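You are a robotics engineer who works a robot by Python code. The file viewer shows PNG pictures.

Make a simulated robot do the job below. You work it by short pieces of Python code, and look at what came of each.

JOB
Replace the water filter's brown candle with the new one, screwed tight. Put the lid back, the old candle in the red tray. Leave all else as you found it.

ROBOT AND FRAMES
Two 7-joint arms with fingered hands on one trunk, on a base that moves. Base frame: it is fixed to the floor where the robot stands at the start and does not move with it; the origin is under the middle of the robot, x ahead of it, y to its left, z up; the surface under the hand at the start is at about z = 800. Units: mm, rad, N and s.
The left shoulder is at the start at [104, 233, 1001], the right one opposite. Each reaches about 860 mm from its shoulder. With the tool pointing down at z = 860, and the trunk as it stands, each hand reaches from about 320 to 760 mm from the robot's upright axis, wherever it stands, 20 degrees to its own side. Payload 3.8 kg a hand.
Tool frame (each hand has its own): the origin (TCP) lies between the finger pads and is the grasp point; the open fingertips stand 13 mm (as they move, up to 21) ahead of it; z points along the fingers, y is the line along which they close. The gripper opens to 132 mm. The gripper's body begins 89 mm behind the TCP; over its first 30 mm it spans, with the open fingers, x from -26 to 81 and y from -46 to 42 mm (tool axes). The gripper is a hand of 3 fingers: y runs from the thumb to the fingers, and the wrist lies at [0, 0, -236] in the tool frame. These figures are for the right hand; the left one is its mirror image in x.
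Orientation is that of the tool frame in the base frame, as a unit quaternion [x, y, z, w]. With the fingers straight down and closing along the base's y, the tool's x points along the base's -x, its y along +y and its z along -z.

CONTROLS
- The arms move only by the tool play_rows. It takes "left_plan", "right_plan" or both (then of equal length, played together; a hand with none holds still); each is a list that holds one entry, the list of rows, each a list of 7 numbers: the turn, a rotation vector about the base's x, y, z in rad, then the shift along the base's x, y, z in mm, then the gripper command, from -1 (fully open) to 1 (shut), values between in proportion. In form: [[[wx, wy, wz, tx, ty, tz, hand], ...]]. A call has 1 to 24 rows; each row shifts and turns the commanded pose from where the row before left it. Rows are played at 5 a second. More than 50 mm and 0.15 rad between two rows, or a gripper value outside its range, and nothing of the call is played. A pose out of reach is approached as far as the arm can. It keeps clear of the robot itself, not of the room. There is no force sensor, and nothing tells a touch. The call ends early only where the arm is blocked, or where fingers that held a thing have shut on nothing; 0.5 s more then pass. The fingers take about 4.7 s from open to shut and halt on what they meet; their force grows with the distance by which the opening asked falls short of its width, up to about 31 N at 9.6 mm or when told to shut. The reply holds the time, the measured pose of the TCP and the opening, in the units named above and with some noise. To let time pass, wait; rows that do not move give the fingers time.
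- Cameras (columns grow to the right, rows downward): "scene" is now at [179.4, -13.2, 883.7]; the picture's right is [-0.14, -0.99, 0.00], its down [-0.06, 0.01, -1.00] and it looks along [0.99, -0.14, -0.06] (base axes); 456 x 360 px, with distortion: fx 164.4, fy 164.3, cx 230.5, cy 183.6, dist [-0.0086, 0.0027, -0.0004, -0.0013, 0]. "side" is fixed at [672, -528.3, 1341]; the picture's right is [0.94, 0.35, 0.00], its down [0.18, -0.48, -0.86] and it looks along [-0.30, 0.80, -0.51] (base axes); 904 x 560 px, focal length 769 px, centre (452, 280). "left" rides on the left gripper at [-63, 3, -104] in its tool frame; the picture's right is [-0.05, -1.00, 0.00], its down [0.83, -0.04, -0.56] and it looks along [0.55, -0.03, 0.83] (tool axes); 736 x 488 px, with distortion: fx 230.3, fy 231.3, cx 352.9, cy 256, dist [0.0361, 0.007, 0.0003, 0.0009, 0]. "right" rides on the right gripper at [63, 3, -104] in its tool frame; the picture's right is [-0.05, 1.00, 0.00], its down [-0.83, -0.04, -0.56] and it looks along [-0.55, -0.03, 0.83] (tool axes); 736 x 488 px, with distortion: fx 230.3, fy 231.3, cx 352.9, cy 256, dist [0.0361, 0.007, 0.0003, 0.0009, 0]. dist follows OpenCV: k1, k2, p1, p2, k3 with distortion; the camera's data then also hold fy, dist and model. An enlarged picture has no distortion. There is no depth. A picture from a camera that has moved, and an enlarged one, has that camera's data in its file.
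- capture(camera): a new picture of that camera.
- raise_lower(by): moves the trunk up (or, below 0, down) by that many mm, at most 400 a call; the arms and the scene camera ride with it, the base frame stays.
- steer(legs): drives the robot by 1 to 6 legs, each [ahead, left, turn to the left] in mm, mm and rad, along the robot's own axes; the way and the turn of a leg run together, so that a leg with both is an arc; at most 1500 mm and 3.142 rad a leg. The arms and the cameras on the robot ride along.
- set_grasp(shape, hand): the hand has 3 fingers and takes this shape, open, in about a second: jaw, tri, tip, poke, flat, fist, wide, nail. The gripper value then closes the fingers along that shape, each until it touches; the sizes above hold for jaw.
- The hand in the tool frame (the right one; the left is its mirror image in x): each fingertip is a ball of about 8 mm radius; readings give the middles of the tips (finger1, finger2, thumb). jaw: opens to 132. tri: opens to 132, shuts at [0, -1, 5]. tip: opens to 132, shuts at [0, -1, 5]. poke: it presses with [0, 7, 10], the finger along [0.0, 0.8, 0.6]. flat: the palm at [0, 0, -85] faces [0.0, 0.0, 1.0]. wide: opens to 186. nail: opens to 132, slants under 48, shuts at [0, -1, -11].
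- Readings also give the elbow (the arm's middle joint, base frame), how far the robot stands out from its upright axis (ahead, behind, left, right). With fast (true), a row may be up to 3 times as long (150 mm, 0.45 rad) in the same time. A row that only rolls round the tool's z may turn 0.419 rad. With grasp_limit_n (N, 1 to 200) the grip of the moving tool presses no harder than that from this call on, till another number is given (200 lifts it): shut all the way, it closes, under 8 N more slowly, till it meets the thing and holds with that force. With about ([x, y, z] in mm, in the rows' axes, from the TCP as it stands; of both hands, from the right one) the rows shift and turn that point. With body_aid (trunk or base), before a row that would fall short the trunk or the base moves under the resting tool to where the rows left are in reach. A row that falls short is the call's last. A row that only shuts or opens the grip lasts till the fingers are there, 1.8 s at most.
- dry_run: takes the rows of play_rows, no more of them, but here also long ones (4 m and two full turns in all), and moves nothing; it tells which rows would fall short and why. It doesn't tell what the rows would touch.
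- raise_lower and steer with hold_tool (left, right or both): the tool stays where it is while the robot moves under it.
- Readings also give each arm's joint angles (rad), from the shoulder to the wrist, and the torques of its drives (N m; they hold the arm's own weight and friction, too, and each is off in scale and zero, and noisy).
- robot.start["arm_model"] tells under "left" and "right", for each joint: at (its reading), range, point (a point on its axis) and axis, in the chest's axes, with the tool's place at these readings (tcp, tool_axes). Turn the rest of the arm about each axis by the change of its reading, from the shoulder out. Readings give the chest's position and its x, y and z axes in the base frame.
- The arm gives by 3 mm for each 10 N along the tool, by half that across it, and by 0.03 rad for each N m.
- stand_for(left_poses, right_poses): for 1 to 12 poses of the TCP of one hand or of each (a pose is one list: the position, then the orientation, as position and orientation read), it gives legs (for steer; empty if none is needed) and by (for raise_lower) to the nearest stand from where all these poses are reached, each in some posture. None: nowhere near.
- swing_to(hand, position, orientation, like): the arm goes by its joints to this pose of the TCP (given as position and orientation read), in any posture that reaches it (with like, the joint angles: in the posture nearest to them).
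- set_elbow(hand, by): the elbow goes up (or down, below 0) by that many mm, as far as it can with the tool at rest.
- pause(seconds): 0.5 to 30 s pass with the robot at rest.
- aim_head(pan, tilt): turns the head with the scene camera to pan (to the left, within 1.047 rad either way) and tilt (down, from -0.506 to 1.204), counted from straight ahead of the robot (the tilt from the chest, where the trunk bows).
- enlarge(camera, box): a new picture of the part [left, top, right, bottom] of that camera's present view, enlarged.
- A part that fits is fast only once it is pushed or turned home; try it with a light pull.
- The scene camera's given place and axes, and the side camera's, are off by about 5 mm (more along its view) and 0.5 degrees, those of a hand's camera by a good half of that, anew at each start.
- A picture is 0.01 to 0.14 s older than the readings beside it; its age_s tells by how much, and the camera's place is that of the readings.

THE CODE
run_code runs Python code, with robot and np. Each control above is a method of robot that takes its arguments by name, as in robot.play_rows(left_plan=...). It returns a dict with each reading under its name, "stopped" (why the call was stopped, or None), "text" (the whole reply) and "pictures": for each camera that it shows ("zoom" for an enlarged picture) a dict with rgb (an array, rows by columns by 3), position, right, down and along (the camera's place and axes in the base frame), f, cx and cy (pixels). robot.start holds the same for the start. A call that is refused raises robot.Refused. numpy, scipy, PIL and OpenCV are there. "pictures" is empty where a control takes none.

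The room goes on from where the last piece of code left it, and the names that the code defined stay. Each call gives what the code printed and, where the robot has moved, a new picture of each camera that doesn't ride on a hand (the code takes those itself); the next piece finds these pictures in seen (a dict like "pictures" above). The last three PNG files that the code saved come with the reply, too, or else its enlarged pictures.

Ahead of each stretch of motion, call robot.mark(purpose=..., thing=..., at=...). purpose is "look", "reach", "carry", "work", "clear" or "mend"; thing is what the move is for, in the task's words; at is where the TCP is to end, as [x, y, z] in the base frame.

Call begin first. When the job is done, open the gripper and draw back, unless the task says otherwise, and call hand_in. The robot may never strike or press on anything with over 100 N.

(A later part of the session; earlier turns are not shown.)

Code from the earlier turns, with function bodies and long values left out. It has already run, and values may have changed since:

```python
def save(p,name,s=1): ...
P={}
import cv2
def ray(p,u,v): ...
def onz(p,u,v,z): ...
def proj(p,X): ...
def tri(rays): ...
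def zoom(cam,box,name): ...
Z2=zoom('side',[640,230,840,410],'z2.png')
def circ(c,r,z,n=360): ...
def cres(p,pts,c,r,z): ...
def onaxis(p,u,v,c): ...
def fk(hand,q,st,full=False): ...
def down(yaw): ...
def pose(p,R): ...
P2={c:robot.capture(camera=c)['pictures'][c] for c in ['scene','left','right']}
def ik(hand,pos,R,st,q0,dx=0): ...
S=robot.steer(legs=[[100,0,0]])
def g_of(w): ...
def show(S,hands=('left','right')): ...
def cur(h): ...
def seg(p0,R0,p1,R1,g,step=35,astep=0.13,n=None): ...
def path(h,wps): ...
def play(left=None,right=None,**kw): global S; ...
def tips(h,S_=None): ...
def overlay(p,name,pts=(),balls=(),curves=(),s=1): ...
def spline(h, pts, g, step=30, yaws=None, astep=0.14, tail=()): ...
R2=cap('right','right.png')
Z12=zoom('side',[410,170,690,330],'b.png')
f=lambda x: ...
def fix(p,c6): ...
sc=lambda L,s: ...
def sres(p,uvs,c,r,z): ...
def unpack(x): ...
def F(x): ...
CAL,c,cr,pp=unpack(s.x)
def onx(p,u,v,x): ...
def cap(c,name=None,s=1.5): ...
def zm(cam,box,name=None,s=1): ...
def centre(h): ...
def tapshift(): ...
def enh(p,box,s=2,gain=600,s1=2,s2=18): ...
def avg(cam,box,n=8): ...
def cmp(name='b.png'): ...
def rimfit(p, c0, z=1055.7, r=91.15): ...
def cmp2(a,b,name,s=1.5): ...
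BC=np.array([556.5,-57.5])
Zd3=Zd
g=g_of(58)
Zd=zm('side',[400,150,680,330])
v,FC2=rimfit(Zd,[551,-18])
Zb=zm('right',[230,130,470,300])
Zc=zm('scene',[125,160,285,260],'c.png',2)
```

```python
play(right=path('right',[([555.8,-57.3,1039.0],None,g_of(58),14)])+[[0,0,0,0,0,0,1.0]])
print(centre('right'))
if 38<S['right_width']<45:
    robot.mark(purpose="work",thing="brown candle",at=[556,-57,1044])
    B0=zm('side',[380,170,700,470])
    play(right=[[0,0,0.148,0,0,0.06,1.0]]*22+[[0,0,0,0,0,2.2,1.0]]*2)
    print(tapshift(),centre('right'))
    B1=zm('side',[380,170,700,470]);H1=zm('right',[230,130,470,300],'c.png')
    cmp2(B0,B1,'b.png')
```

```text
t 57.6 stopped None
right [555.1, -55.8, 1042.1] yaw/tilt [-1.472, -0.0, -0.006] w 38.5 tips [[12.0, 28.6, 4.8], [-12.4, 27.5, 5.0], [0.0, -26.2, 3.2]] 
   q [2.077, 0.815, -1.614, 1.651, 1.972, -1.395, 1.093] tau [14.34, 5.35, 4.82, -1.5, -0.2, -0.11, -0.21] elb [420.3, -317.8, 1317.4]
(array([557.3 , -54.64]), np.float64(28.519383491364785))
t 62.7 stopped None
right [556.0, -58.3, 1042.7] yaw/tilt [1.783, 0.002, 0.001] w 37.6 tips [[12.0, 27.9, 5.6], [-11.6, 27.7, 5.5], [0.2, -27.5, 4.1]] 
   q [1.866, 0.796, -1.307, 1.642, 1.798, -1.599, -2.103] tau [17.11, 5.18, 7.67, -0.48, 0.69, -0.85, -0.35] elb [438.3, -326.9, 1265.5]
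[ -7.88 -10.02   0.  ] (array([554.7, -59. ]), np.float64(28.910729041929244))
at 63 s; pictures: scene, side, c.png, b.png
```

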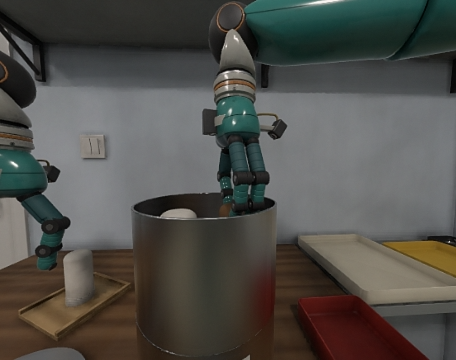

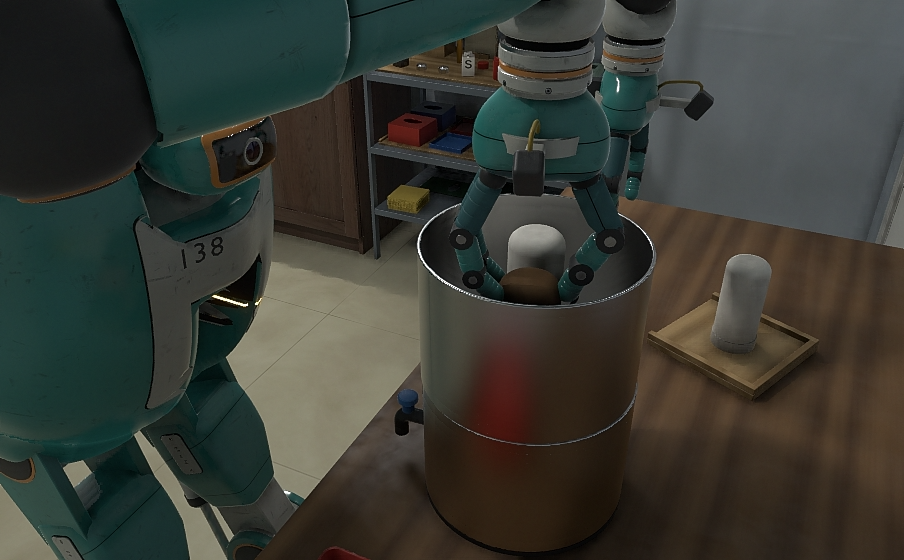

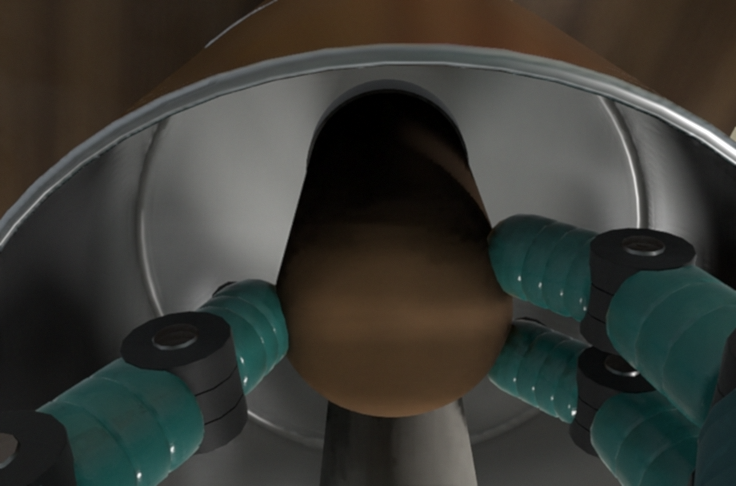

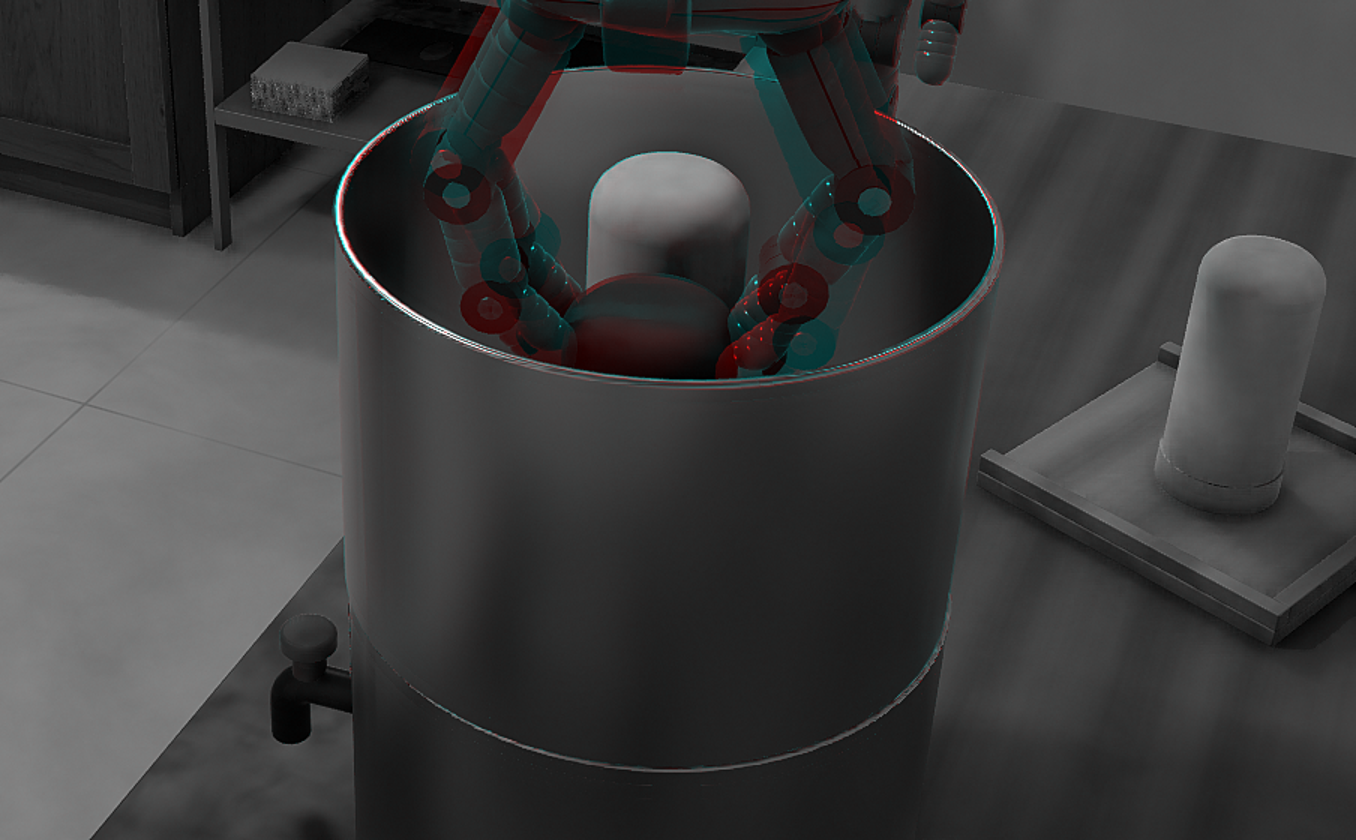

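```python
B0=B1;H0=H1
play(right=[[0,0,0,0,0,2,1.0]]*2)
B1=zm('side',[380,170,700,470]);H1=zm('right',[230,130,470,300])
cmp2(B0,B1,'b.png');cmp2(H0,H1,'c.png',1)
```

```text
t 63.6 stopped None
right [557.6, -56.6, 1048.0] yaw/tilt [1.786, 0.0, -0.0] w 35.4 tips [[13.0, 25.1, 5.2], [-12.0, 25.2, 5.1], [-0.1, -24.3, 3.4]] 
   q [1.869, 0.798, -1.302, 1.644, 1.803, -1.606, -2.105] tau [16.88, 6.4, 7.79, -0.17, 0.47, -0.88, -0.22] elb [436.1, -331.6, 1265.5]
at 64 s; pictures: scene, side, b.png, c.png
```

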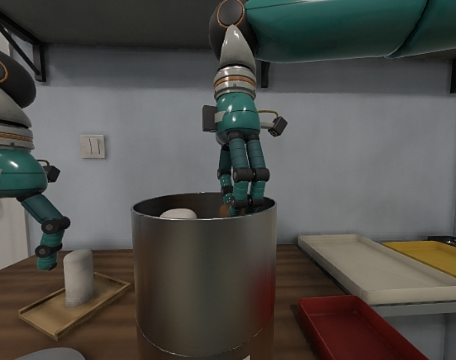

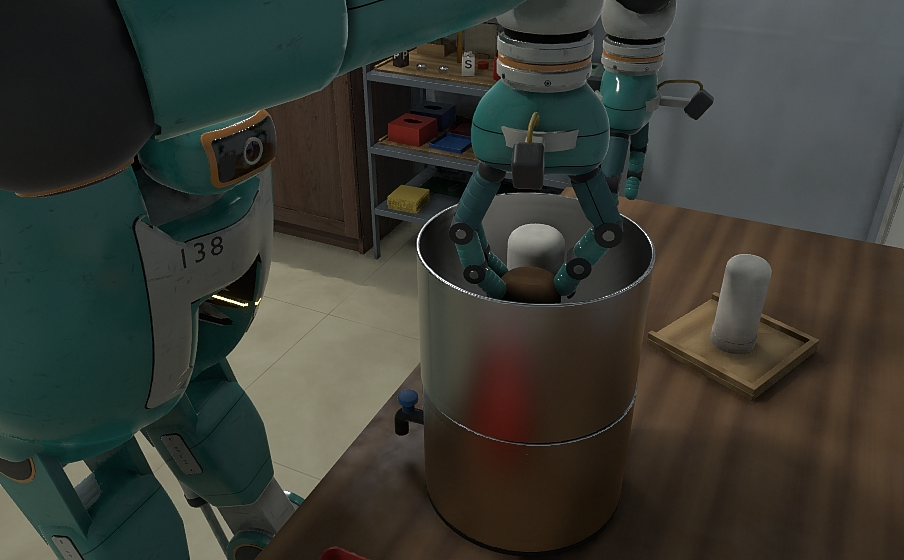

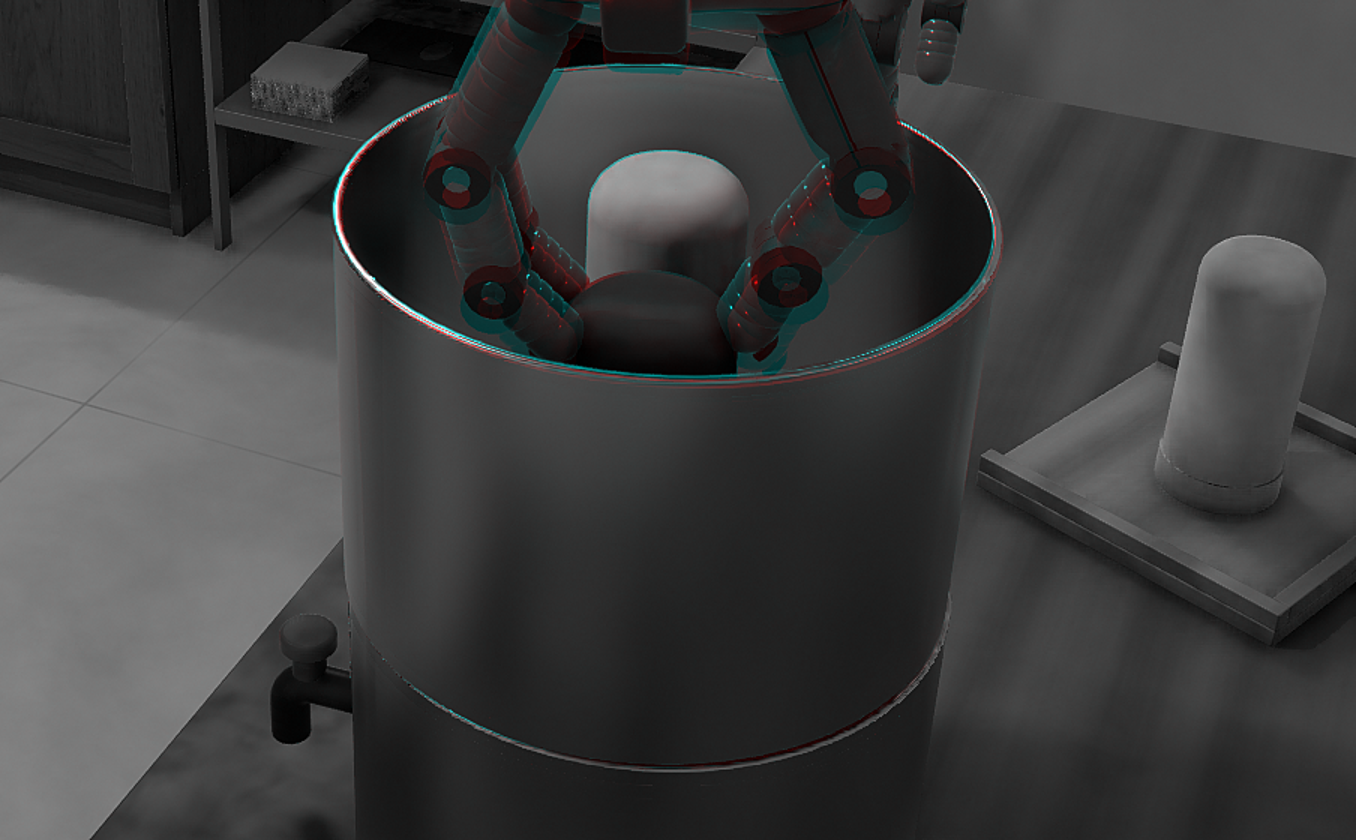

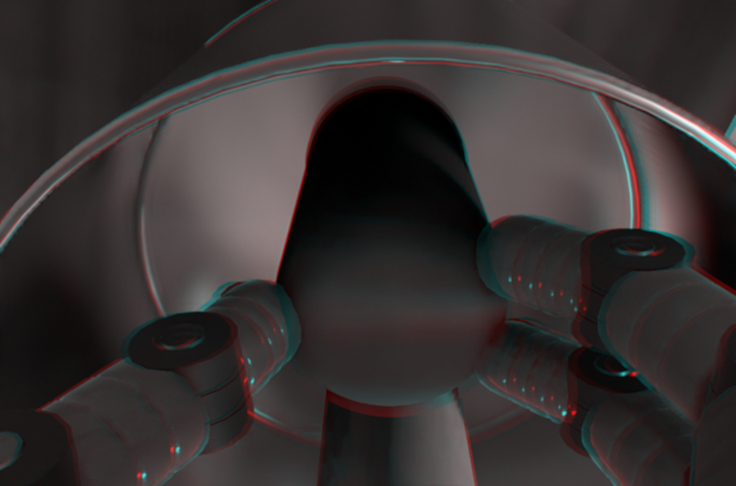

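```python
Zd4=Zd;Zc4=Zc
robot.mark(purpose="reach",thing="brown candle",at=[556,-57.5,1037])
g=g_of(58)
play(right=[[0,0,0,0,0,-3,1.0],[0,0,0,0,0,0,g]])
Zd=zm('side',[400,150,680,330],'a.png');Zc=zm('scene',[125,160,285,260],'c.png',2)
def browntop(p):
    a=cv2.GaussianBlur(p['rgb'].astype(np.float32),(0,0),1.0)
    ch=(a[...,0]-a[...,2])/(a.sum(2)+10)
    u0,v0=proj(p,[556,-57,1045])[0];vs=[]
    for u in range(int(u0)-50,int(u0)+50):
        col=ch[int(v0)-70:int(v0),u];i=np.argmax(col>0.15)
        if i>0: vs.append((u,int(v0)-70+i-1+(0.15-col[i-1])/(col[i]-col[i-1])))
    vs=np.array(vs);k=np.polyfit(vs[:,0],vs[:,1],2);u=-k[1]/2/k[0];return u,np.polyval(k,u)
from scipy.optimize import minimize
from scipy.ndimage import map_coordinates
def rimfine(p,c0):
    c0=rimfit(p,c0)[1]
    a=cv2.GaussianBlur(p['rgb'].astype(np.float32).mean(2),(0,0),2);a=np.log(a+10);a=a-cv2.GaussianBlur(a,(0,0),6)
    def f(c):
        uv=proj(p,circ(c,91.15,1055.7,720));return -np.clip(map_coordinates(a,[uv[:,1],uv[:,0]],order=1),-.4,.4).mean()
    return minimize(f,c0,method='Nelder-Mead',options=dict(initial_simplex=[c0,c0+[.5,0],c0+[0,.5]])).x
for nm,p in [('0',fix(Z12,CAL['side'])),('2',Zd3),('3',Zd4),('4',Zd)]:
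    c=rimfine(p,[552,-17]);u,v=browntop(p);o,d=ray(p,u,v);y=c[1]-39+20;X=o+d*(y-o[1])/d[1];print(nm,c,X)
```

```text
t 65.0 stopped None
right [556.1, -57.3, 1044.5] yaw/tilt [1.782, -0.002, -0.001] w 57.8 tips [[12.0, 36.2, 4.5], [-11.5, 35.5, 5.3], [-0.9, -37.9, 4.3]] 
   q [1.868, 0.798, -1.302, 1.644, 1.801, -1.606, -2.1] tau [15.04, 5.12, 5.56, -0.59, -0.11, -0.3, -0.26] elb [434.7, -327.8, 1264.6]
0 [557.02 -16.33] [ 546.74  -35.33 1039.87]
2 [550.23 -16.93] [ 552.36  -35.93 1042.23]
3 [548.96 -17.77] [ 550.62  -36.77 1043.05]
4 [548.45 -17.54] [ 550.18  -36.54 1043.93]
at 65 s; pictures: scene, side, a.png, c.png
```

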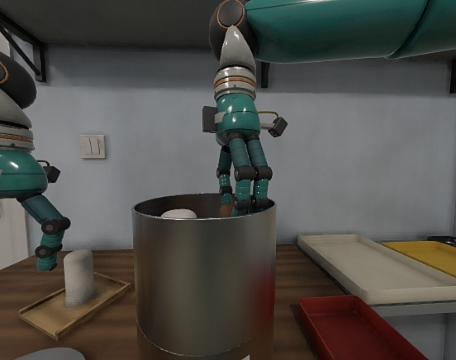

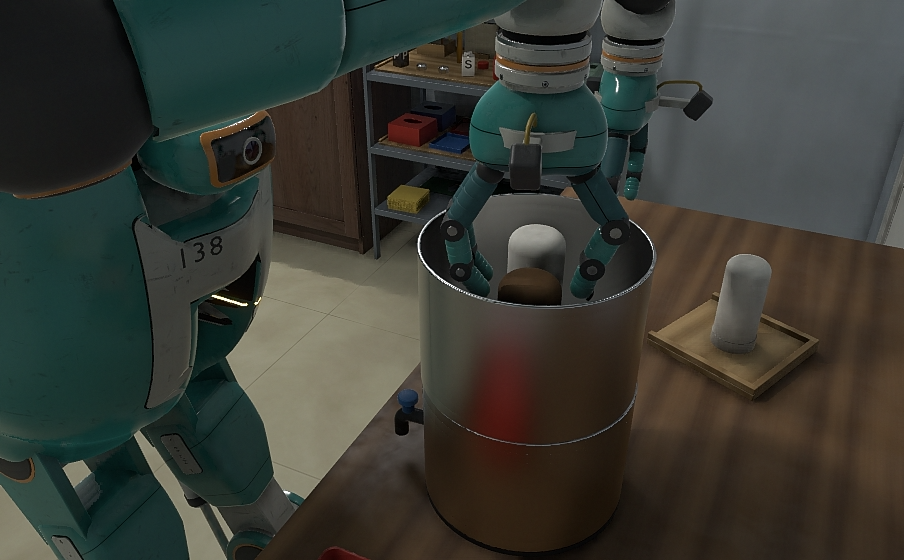

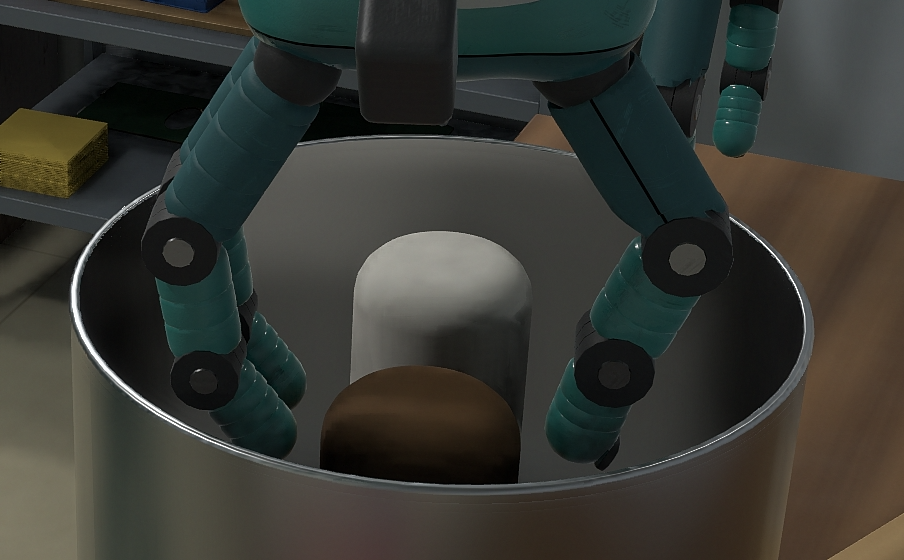

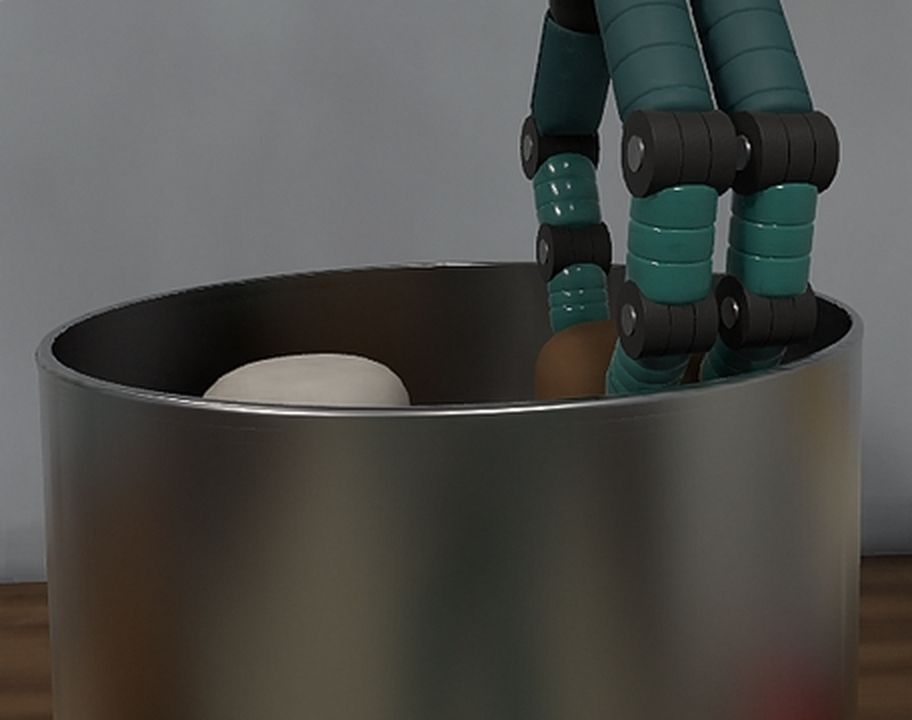

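```python
play(right=[[0,0,-0.1,0,0,14,g],[0,0,-0.148,0,0,16,g]]+[[0,0,-0.378,0,0,0,g]]*8+[[0,0,0,0,0,-14,g],[0,0,0,0,0,-14,g],[0,0,0,0,0,-8.5,g],[0,0,0,0,0,0,1.0]])
print(centre('right'))
if 39<S['right_width']<45 and not S['stopped']:
    robot.mark(purpose="work",thing="brown candle",at=[556,-57,1044])
    play(right=[[0,0,0.148,0,0,0.05,1.0]]*22)
    B0=zm('side',[380,170,700,470]);H0=zm('right',[230,130,470,300])
    play(right=[[0,0,0,0,0,2.5,1.0]]*2)
    print(tapshift(),centre('right'))
    B1=zm('side',[380,170,700,470]);H1=zm('right',[230,130,470,300])
    cmp2(B0,B1,'b.png');cmp2(H0,H1,'c.png',1)
```

```text
t 69.4 stopped None
right [553.9, -57.7, 1040.7] yaw/tilt [-1.493, -0.002, -0.004] w 40.5 tips [[11.8, 28.0, 5.1], [-11.9, 27.6, 4.4], [-0.2, -26.3, 3.1]] 
   q [2.103, 0.815, -1.66, 1.653, 1.998, -1.365, 1.101] tau [14.24, 5.01, 4.92, -1.75, 0.02, -0.27, -0.31] elb [416.2, -317.5, 1325.8]
(array([555.92, -57.18]), np.float64(28.353351116125225))
t 74.2 stopped None
right [556.3, -56.6, 1043.1] yaw/tilt [1.766, -0.004, 0.005] w 40.1 tips [[11.8, 28.0, 5.1], [-12.1, 27.3, 5.9], [-0.2, -26.3, 3.1]] 
   q [1.881, 0.801, -1.333, 1.649, 1.81, -1.576, -2.086] tau [15.17, 5.3, 5.3, 0.23, 0.73, -1.59, -0.32] elb [435.0, -331.8, 1270.8]
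t 75.0 stopped None
right [556.9, -58.0, 1043.6] yaw/tilt [1.771, 0.007, 0.004] w 39.2 tips [[12.3, 27.5, 5.4], [-11.4, 26.3, 4.6], [-0.2, -26.3, 3.1]] 
   q [1.881, 0.799, -1.33, 1.639, 1.82, -1.585, -2.098] tau [17.98, 7.34, 7.7, -0.74, 0.18, -1.32, -0.29] elb [435.0, -331.8, 1270.8]
[-7.92 -9.97  0.  ] (array([555.64, -60.  ]), np.float64(27.97532078471663))
at 75 s; pictures: scene, side, b.png, c.png
```

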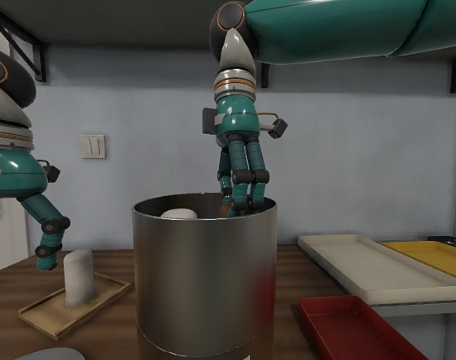

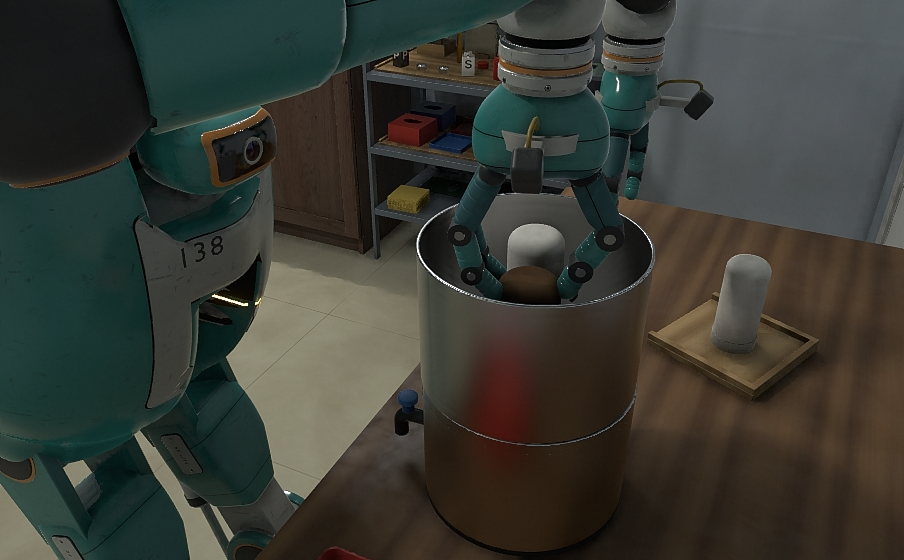

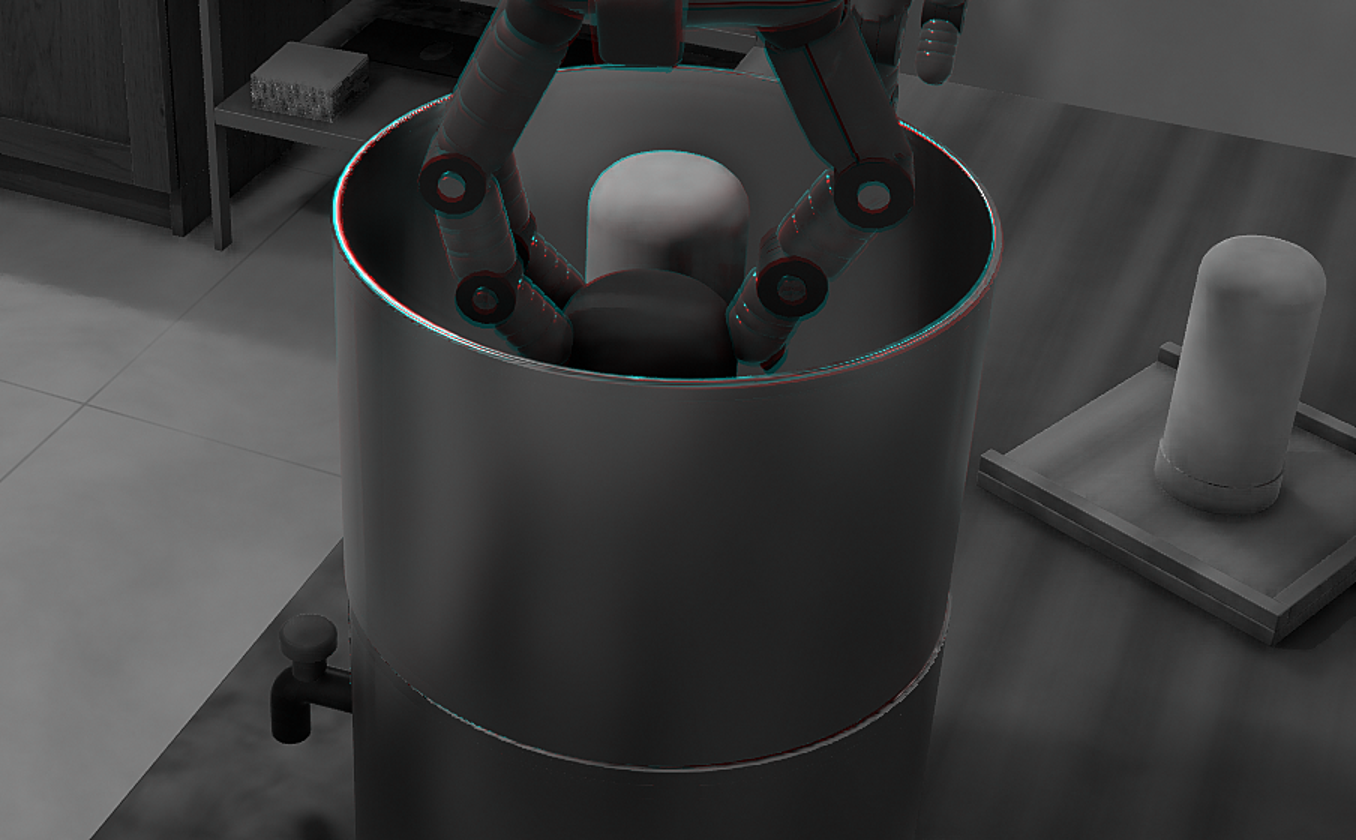

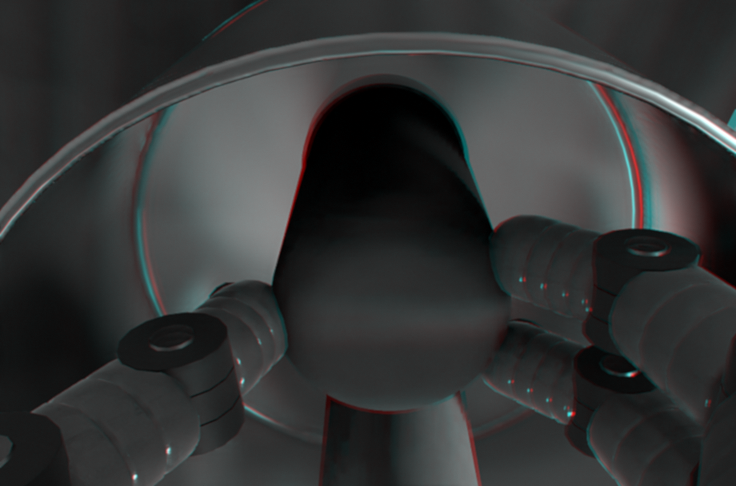

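```python
robot.mark(purpose="reach",thing="brown candle",at=[556,-57.5,1038])
play(right=[[0,0,0,0,0,-3,1.0],[0,0,0,0,0,0,g]])
def hb():
    p=zm('side',[400,150,680,330],'a.png')
    c=rimfine(p,[552,-17]);u,v=browntop(p);o,d=ray(p,u,v);y=c[1]-39+20;X=o+d*(y-o[1])/d[1];print('rim',c,'top',X);return c,X
hb();H=zm('right',[260,130,440,290],'b.png',1.5)
```

```text
t 76.2 stopped None
right [554.3, -59.3, 1044.1] yaw/tilt [1.765, 0.007, 0.001] w 57.6 tips [[12.1, 36.2, 5.8], [-12.0, 35.3, 4.2], [-0.3, -38.5, 3.4]] 
   q [1.881, 0.803, -1.328, 1.644, 1.82, -1.587, -2.093] tau [15.18, 5.36, 5.52, -0.77, -0.11, -0.29, -0.24] elb [434.5, -331.5, 1272.0]
rim [548.6  -17.64] top [ 550.07  -36.64 1044.74]
at 76 s; pictures: scene, side, a.png, b.png
```

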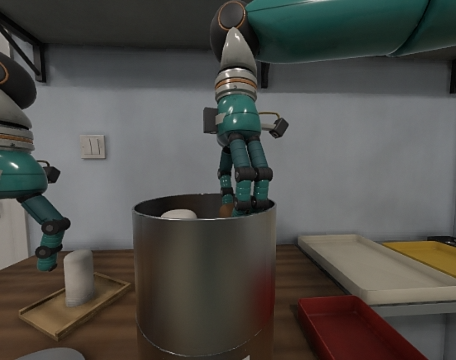

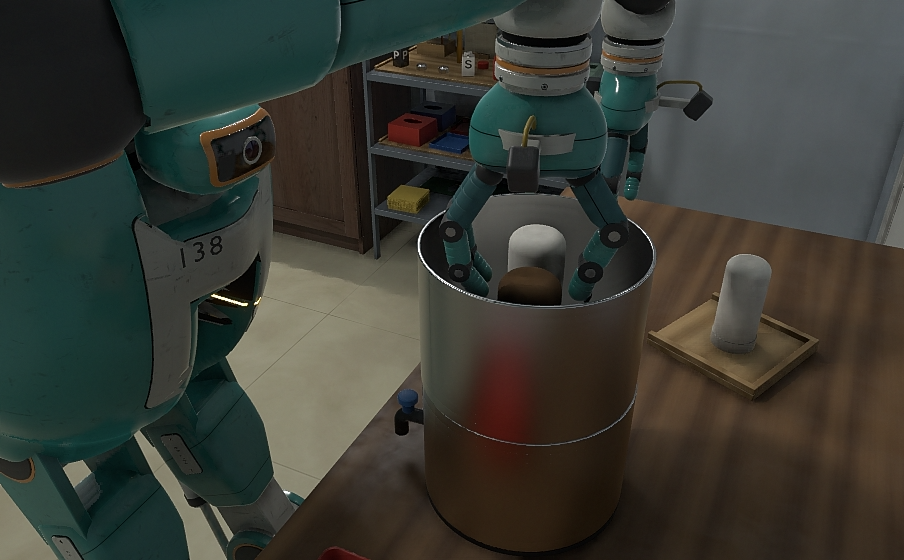

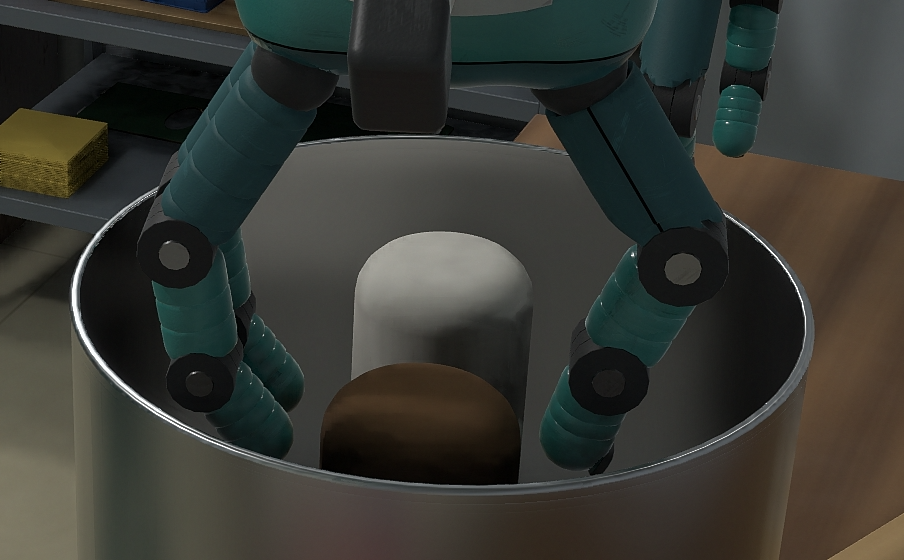

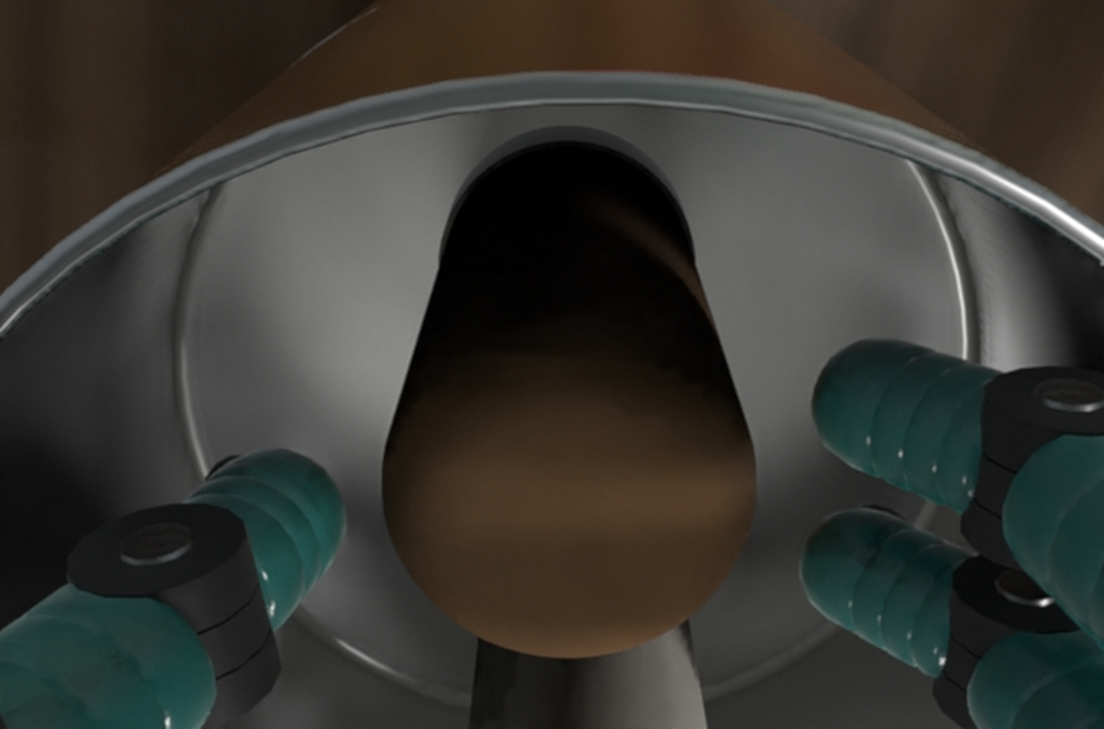

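```python
last=1044.74
def unscrew_stroke(ztop):
    robot.mark(purpose="reach",thing="brown candle",at=[556.3,-57.5,ztop-11])
    p,R=cur('right');yaw=(R*down(0).inv()).as_euler('zyx')[0]
    up=1074-p[2];w=(-1.49-yaw+0.248)/8
    play(right=[[0,0,-0.1,0,0,up/2,g],[0,0,-0.148,0,0,up/2,g]]+[[0,0,w,0,0,0,g]]*8)
    if S['stopped']: return False
    play(right=path('right',[([556.3,-57.5,ztop-11.5],down(-1.49),g,13)])+[[0,0,0,0,0,0,1.0]])
    print(centre('right'))
    if not(39<S['right_width']<45) or S['stopped']: return False
    robot.mark(purpose="work",thing="brown candle",at=[556.3,-57.5,ztop-8])
    play(right=[[0,0,0.148,0,0,0.04,1.0]]*16+[[0,0,0.148,0,0,0.55,1.0]]*6)
    return not S['stopped']
ok=unscrew_stroke(last+4.8)
c,X=hb();print(tapshift())
```

```text
t 78.8 stopped None
right [555.0, -57.7, 1074.4] yaw/tilt [-1.49, 0.006, -0.003] w 57.6 tips [[12.1, 36.2, 5.8], [-12.0, 35.3, 4.2], [-0.3, -38.5, 3.4]] 
   q [2.18, 0.819, -1.682, 1.607, 2.079, -1.401, 1.051] tau [14.31, 5.28, 4.93, -1.8, -0.18, -0.16, -0.22] elb [405.9, -315.7, 1347.7]
t 81.2 stopped None
right [554.6, -57.0, 1037.8] yaw/tilt [-1.49, -0.006, 0.003] w 41.8 tips [[11.9, 26.6, 4.7], [-11.6, 26.8, 5.3], [-0.6, -28.3, 3.7]] 
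   q [2.124, 0.815, -1.7, 1.658, 2.012, -1.325, 1.089] tau [15.37, 5.96, 5.48, -2.49, -0.57, 0.0, -0.27] elb [416.1, -318.5, 1330.5]
(array([555.08, -57.03]), np.float64(28.760932425060506))
t 86.1 stopped None
right [556.4, -56.5, 1042.0] yaw/tilt [1.766, 0.011, -0.001] w 41.1 tips [[12.5, 27.9, 4.9], [-11.6, 26.8, 5.3], [-0.6, -28.3, 3.7]] 
   q [1.899, 0.798, -1.37, 1.63, 1.838, -1.56, -2.105] tau [15.53, 5.72, 6.28, -0.68, -0.19, -0.24, -0.23] elb [432.0, -328.4, 1275.1]
rim [548.42 -17.53] top [ 549.41  -36.53 1048.81]
[-7.95 -9.98  0.  ]
at 86 s; pictures: scene, side, a.png
```

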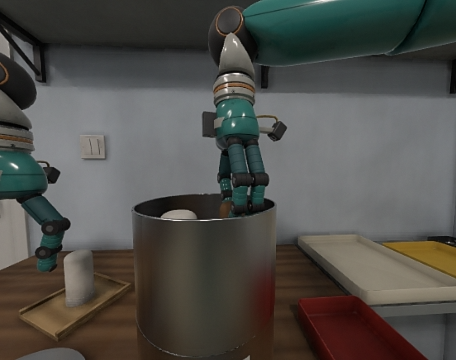

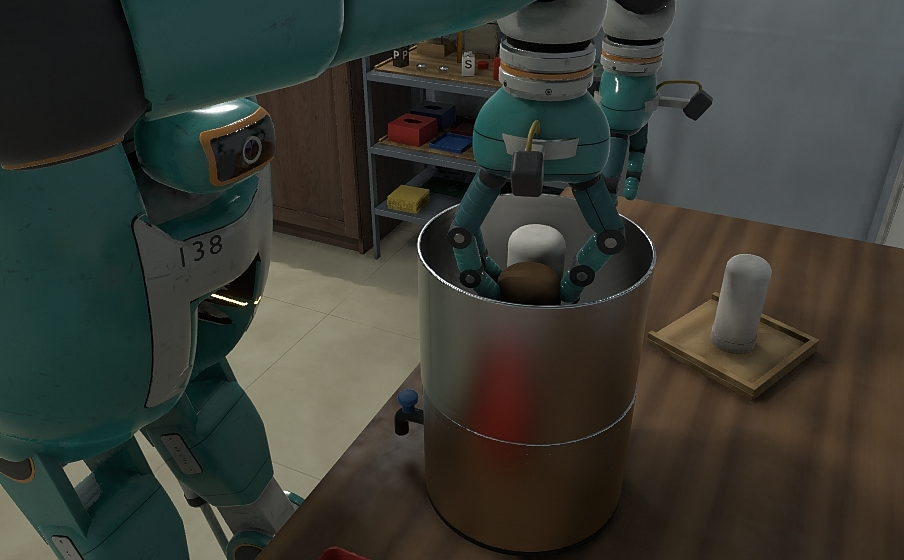

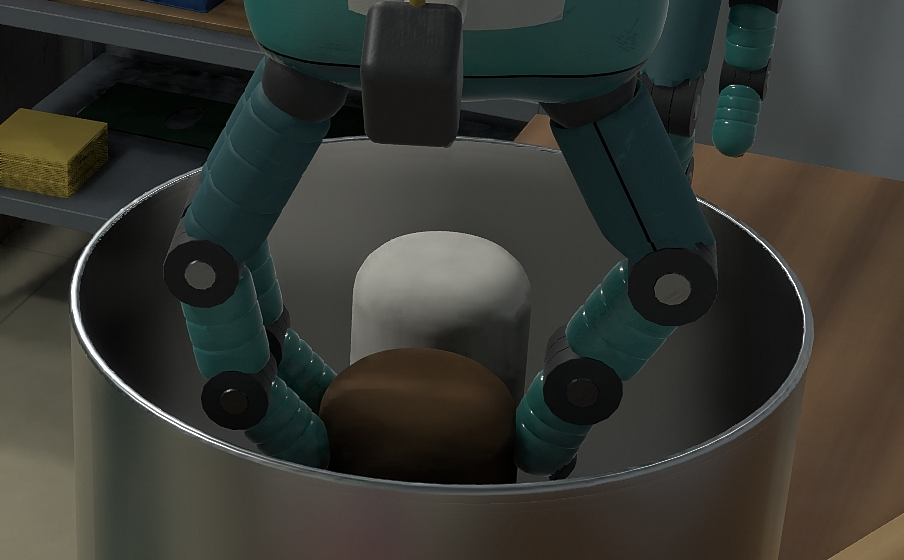

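```python
robot.mark(purpose="carry",thing="old candle",at=[512,-248,905])
B0=zm('side',[380,170,700,470])
play(right=[[0,0,0,0,0,3,1.0],[0,0,0,0,0,4,1.0],[0,0,0,0,0,6,1.0]])
v,c=rimfit(zm('side',[400,150,680,330]),[549,-17]);print(v,c)
if np.linalg.norm(c-[548.5,-17.5])<2.5 and v>9:
    play(right=[[0,0,0,0,0,10,1.0],[0,0,0,0,0,16,1.0]]+[[0,0,-0.1,0,0,21,1.0]]*5)
Za=zm('scene',[130,60,330,240],'a.png',2)
R5=cap('right','right.png')
Zb=zm('side',[400,60,680,330],'b.png')
```

```text
t 87.2 stopped None
right [556.7, -58.6, 1056.3] yaw/tilt [1.763, 0.008, -0.001] w 41.1 tips [[12.5, 27.9, 4.9], [-11.6, 26.8, 5.3], [-0.6, -28.3, 3.7]] 
   q [1.92, 0.803, -1.353, 1.621, 1.857, -1.588, -2.105] tau [15.5, 5.67, 6.12, -1.05, -0.1, -0.32, -0.24] elb [429.6, -326.5, 1281.4]
11.697997 [548.5 -17.5]
t 89.1 stopped None
right [556.8, -57.5, 1187.1] yaw/tilt [1.264, 0.006, 0.005] w 41.0 tips [[12.5, 27.9, 4.9], [-11.6, 26.8, 5.3], [-0.6, -28.3, 3.7]] 
   q [2.145, 0.796, -1.323, 1.401, 2.03, -1.78, -1.705] tau [15.32, 5.39, 5.37, -1.48, -0.07, -0.37, -0.25] elb [410.6, -306.2, 1348.7]
at 89 s; pictures: scene, side, a.png, right.png, b.png
```

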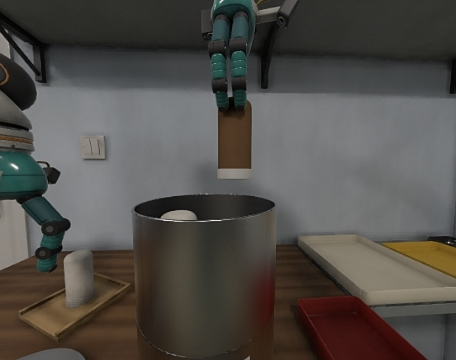

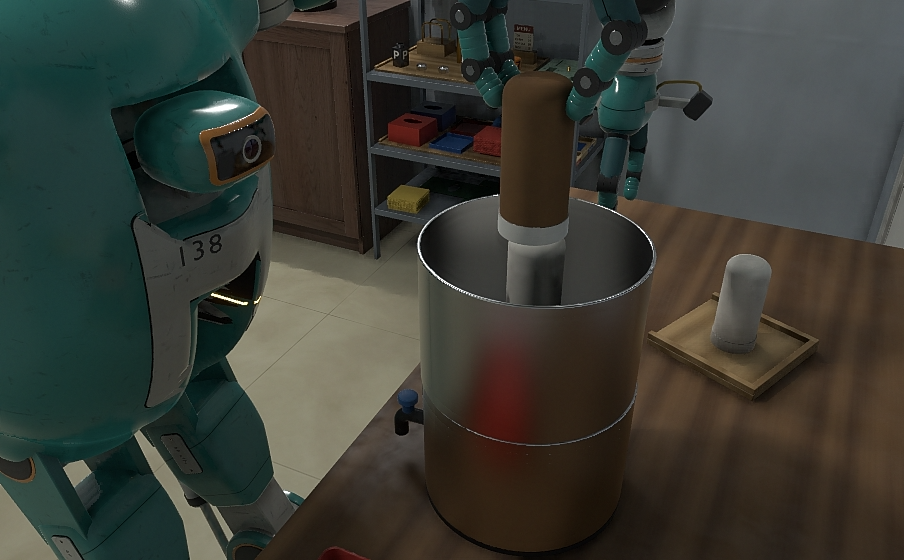

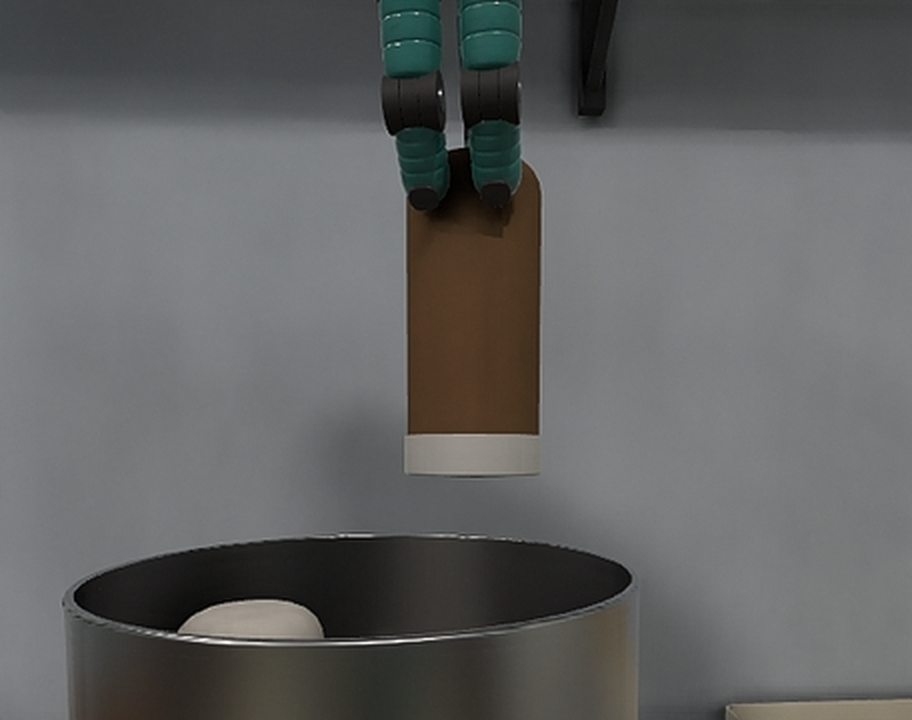

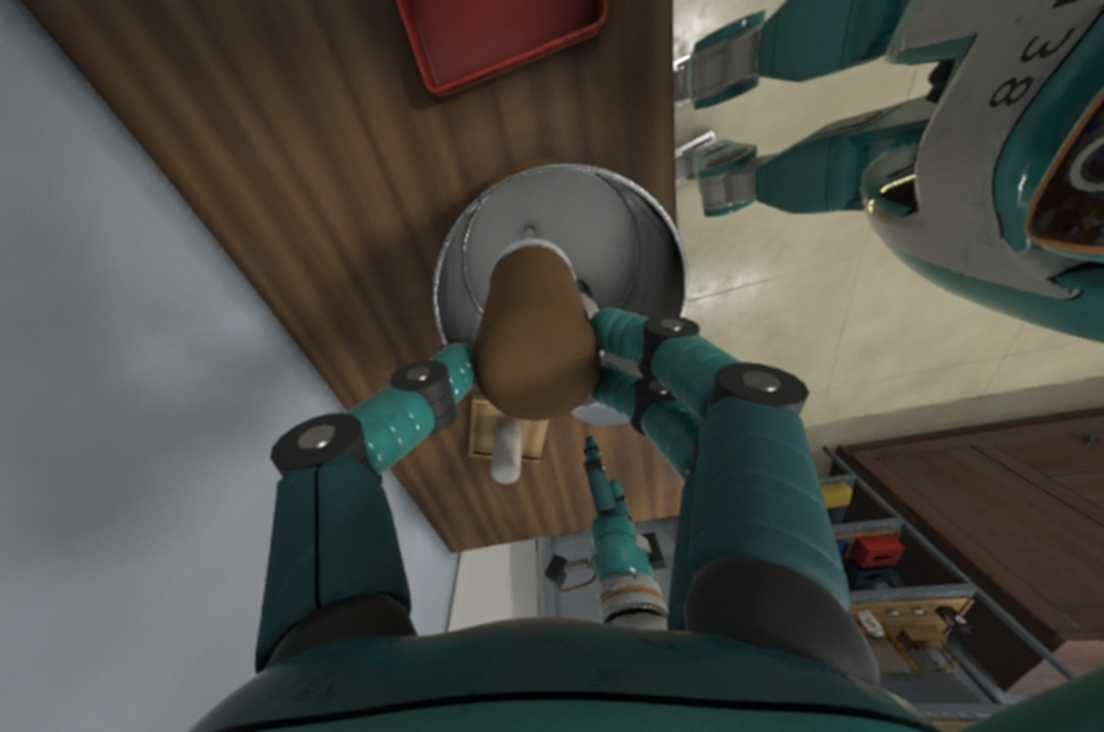

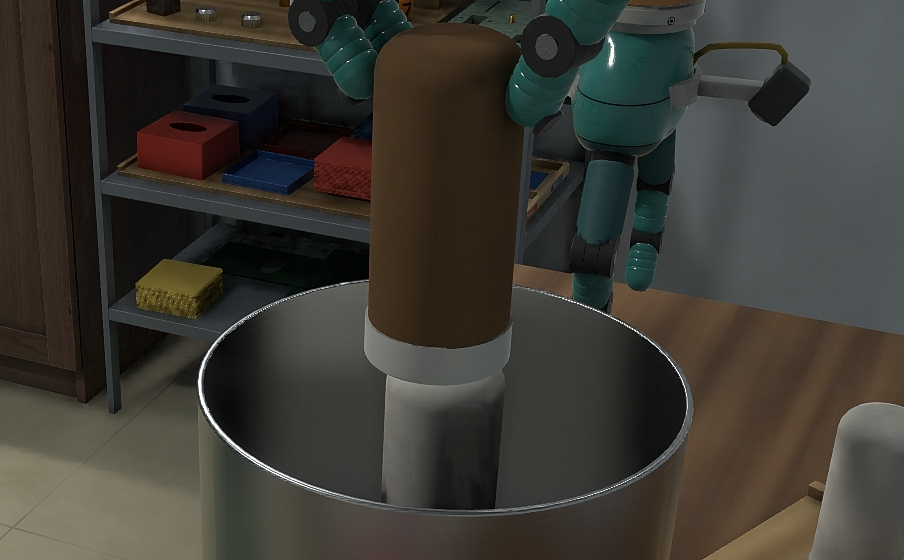

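```python
OLDPOSE=cur('right');OLDscene=zm('scene',[170,90,300,195],'a.png',2);OLDside=Zb
SP=zm('right',[310,115,410,185],'b.png',1.5)
print('bottom',onx(Za,472/2,474/2,556),'top',onx(Za,472/2,149/2,542))
ts=[((411,294),(447,247),(429,153)),((561,297),(552,250),(550,156)),((548,466),(544,378),(542,317)),((427,465),(457,378),(445,315))]
for t in ts:
    print(tri([ray(fix(p,CAL['right']),uv[0]/1.5,uv[1]/1.5) for p,uv in zip((P['right'],P2['right'],R2),t)]))
print('new',tri([ray(R5,506/1.5,471/1.5),ray(fix(Z2,CAL['side']),482,98)]))
```

```text
bottom [ 556.    -56.58 1087.95] top [ 542.    -54.43 1197.9 ]
(array([ 425.35, -313.13,  806.52]), [2.2, 0.7, 2.8])
(array([ 434.61, -176.76,  810.16]), [0.9, 1.8, 1.0])
(array([ 615.21, -193.3 ,  839.13]), [1.4, 1.9, 0.5])
(array([ 604.61, -325.74,  842.13]), [1.6, 2.2, 0.6])
new (array([720.81, 260.73, 922.42]), [1.7, 1.7])
at 89 s; pictures: a.png, b.png
```

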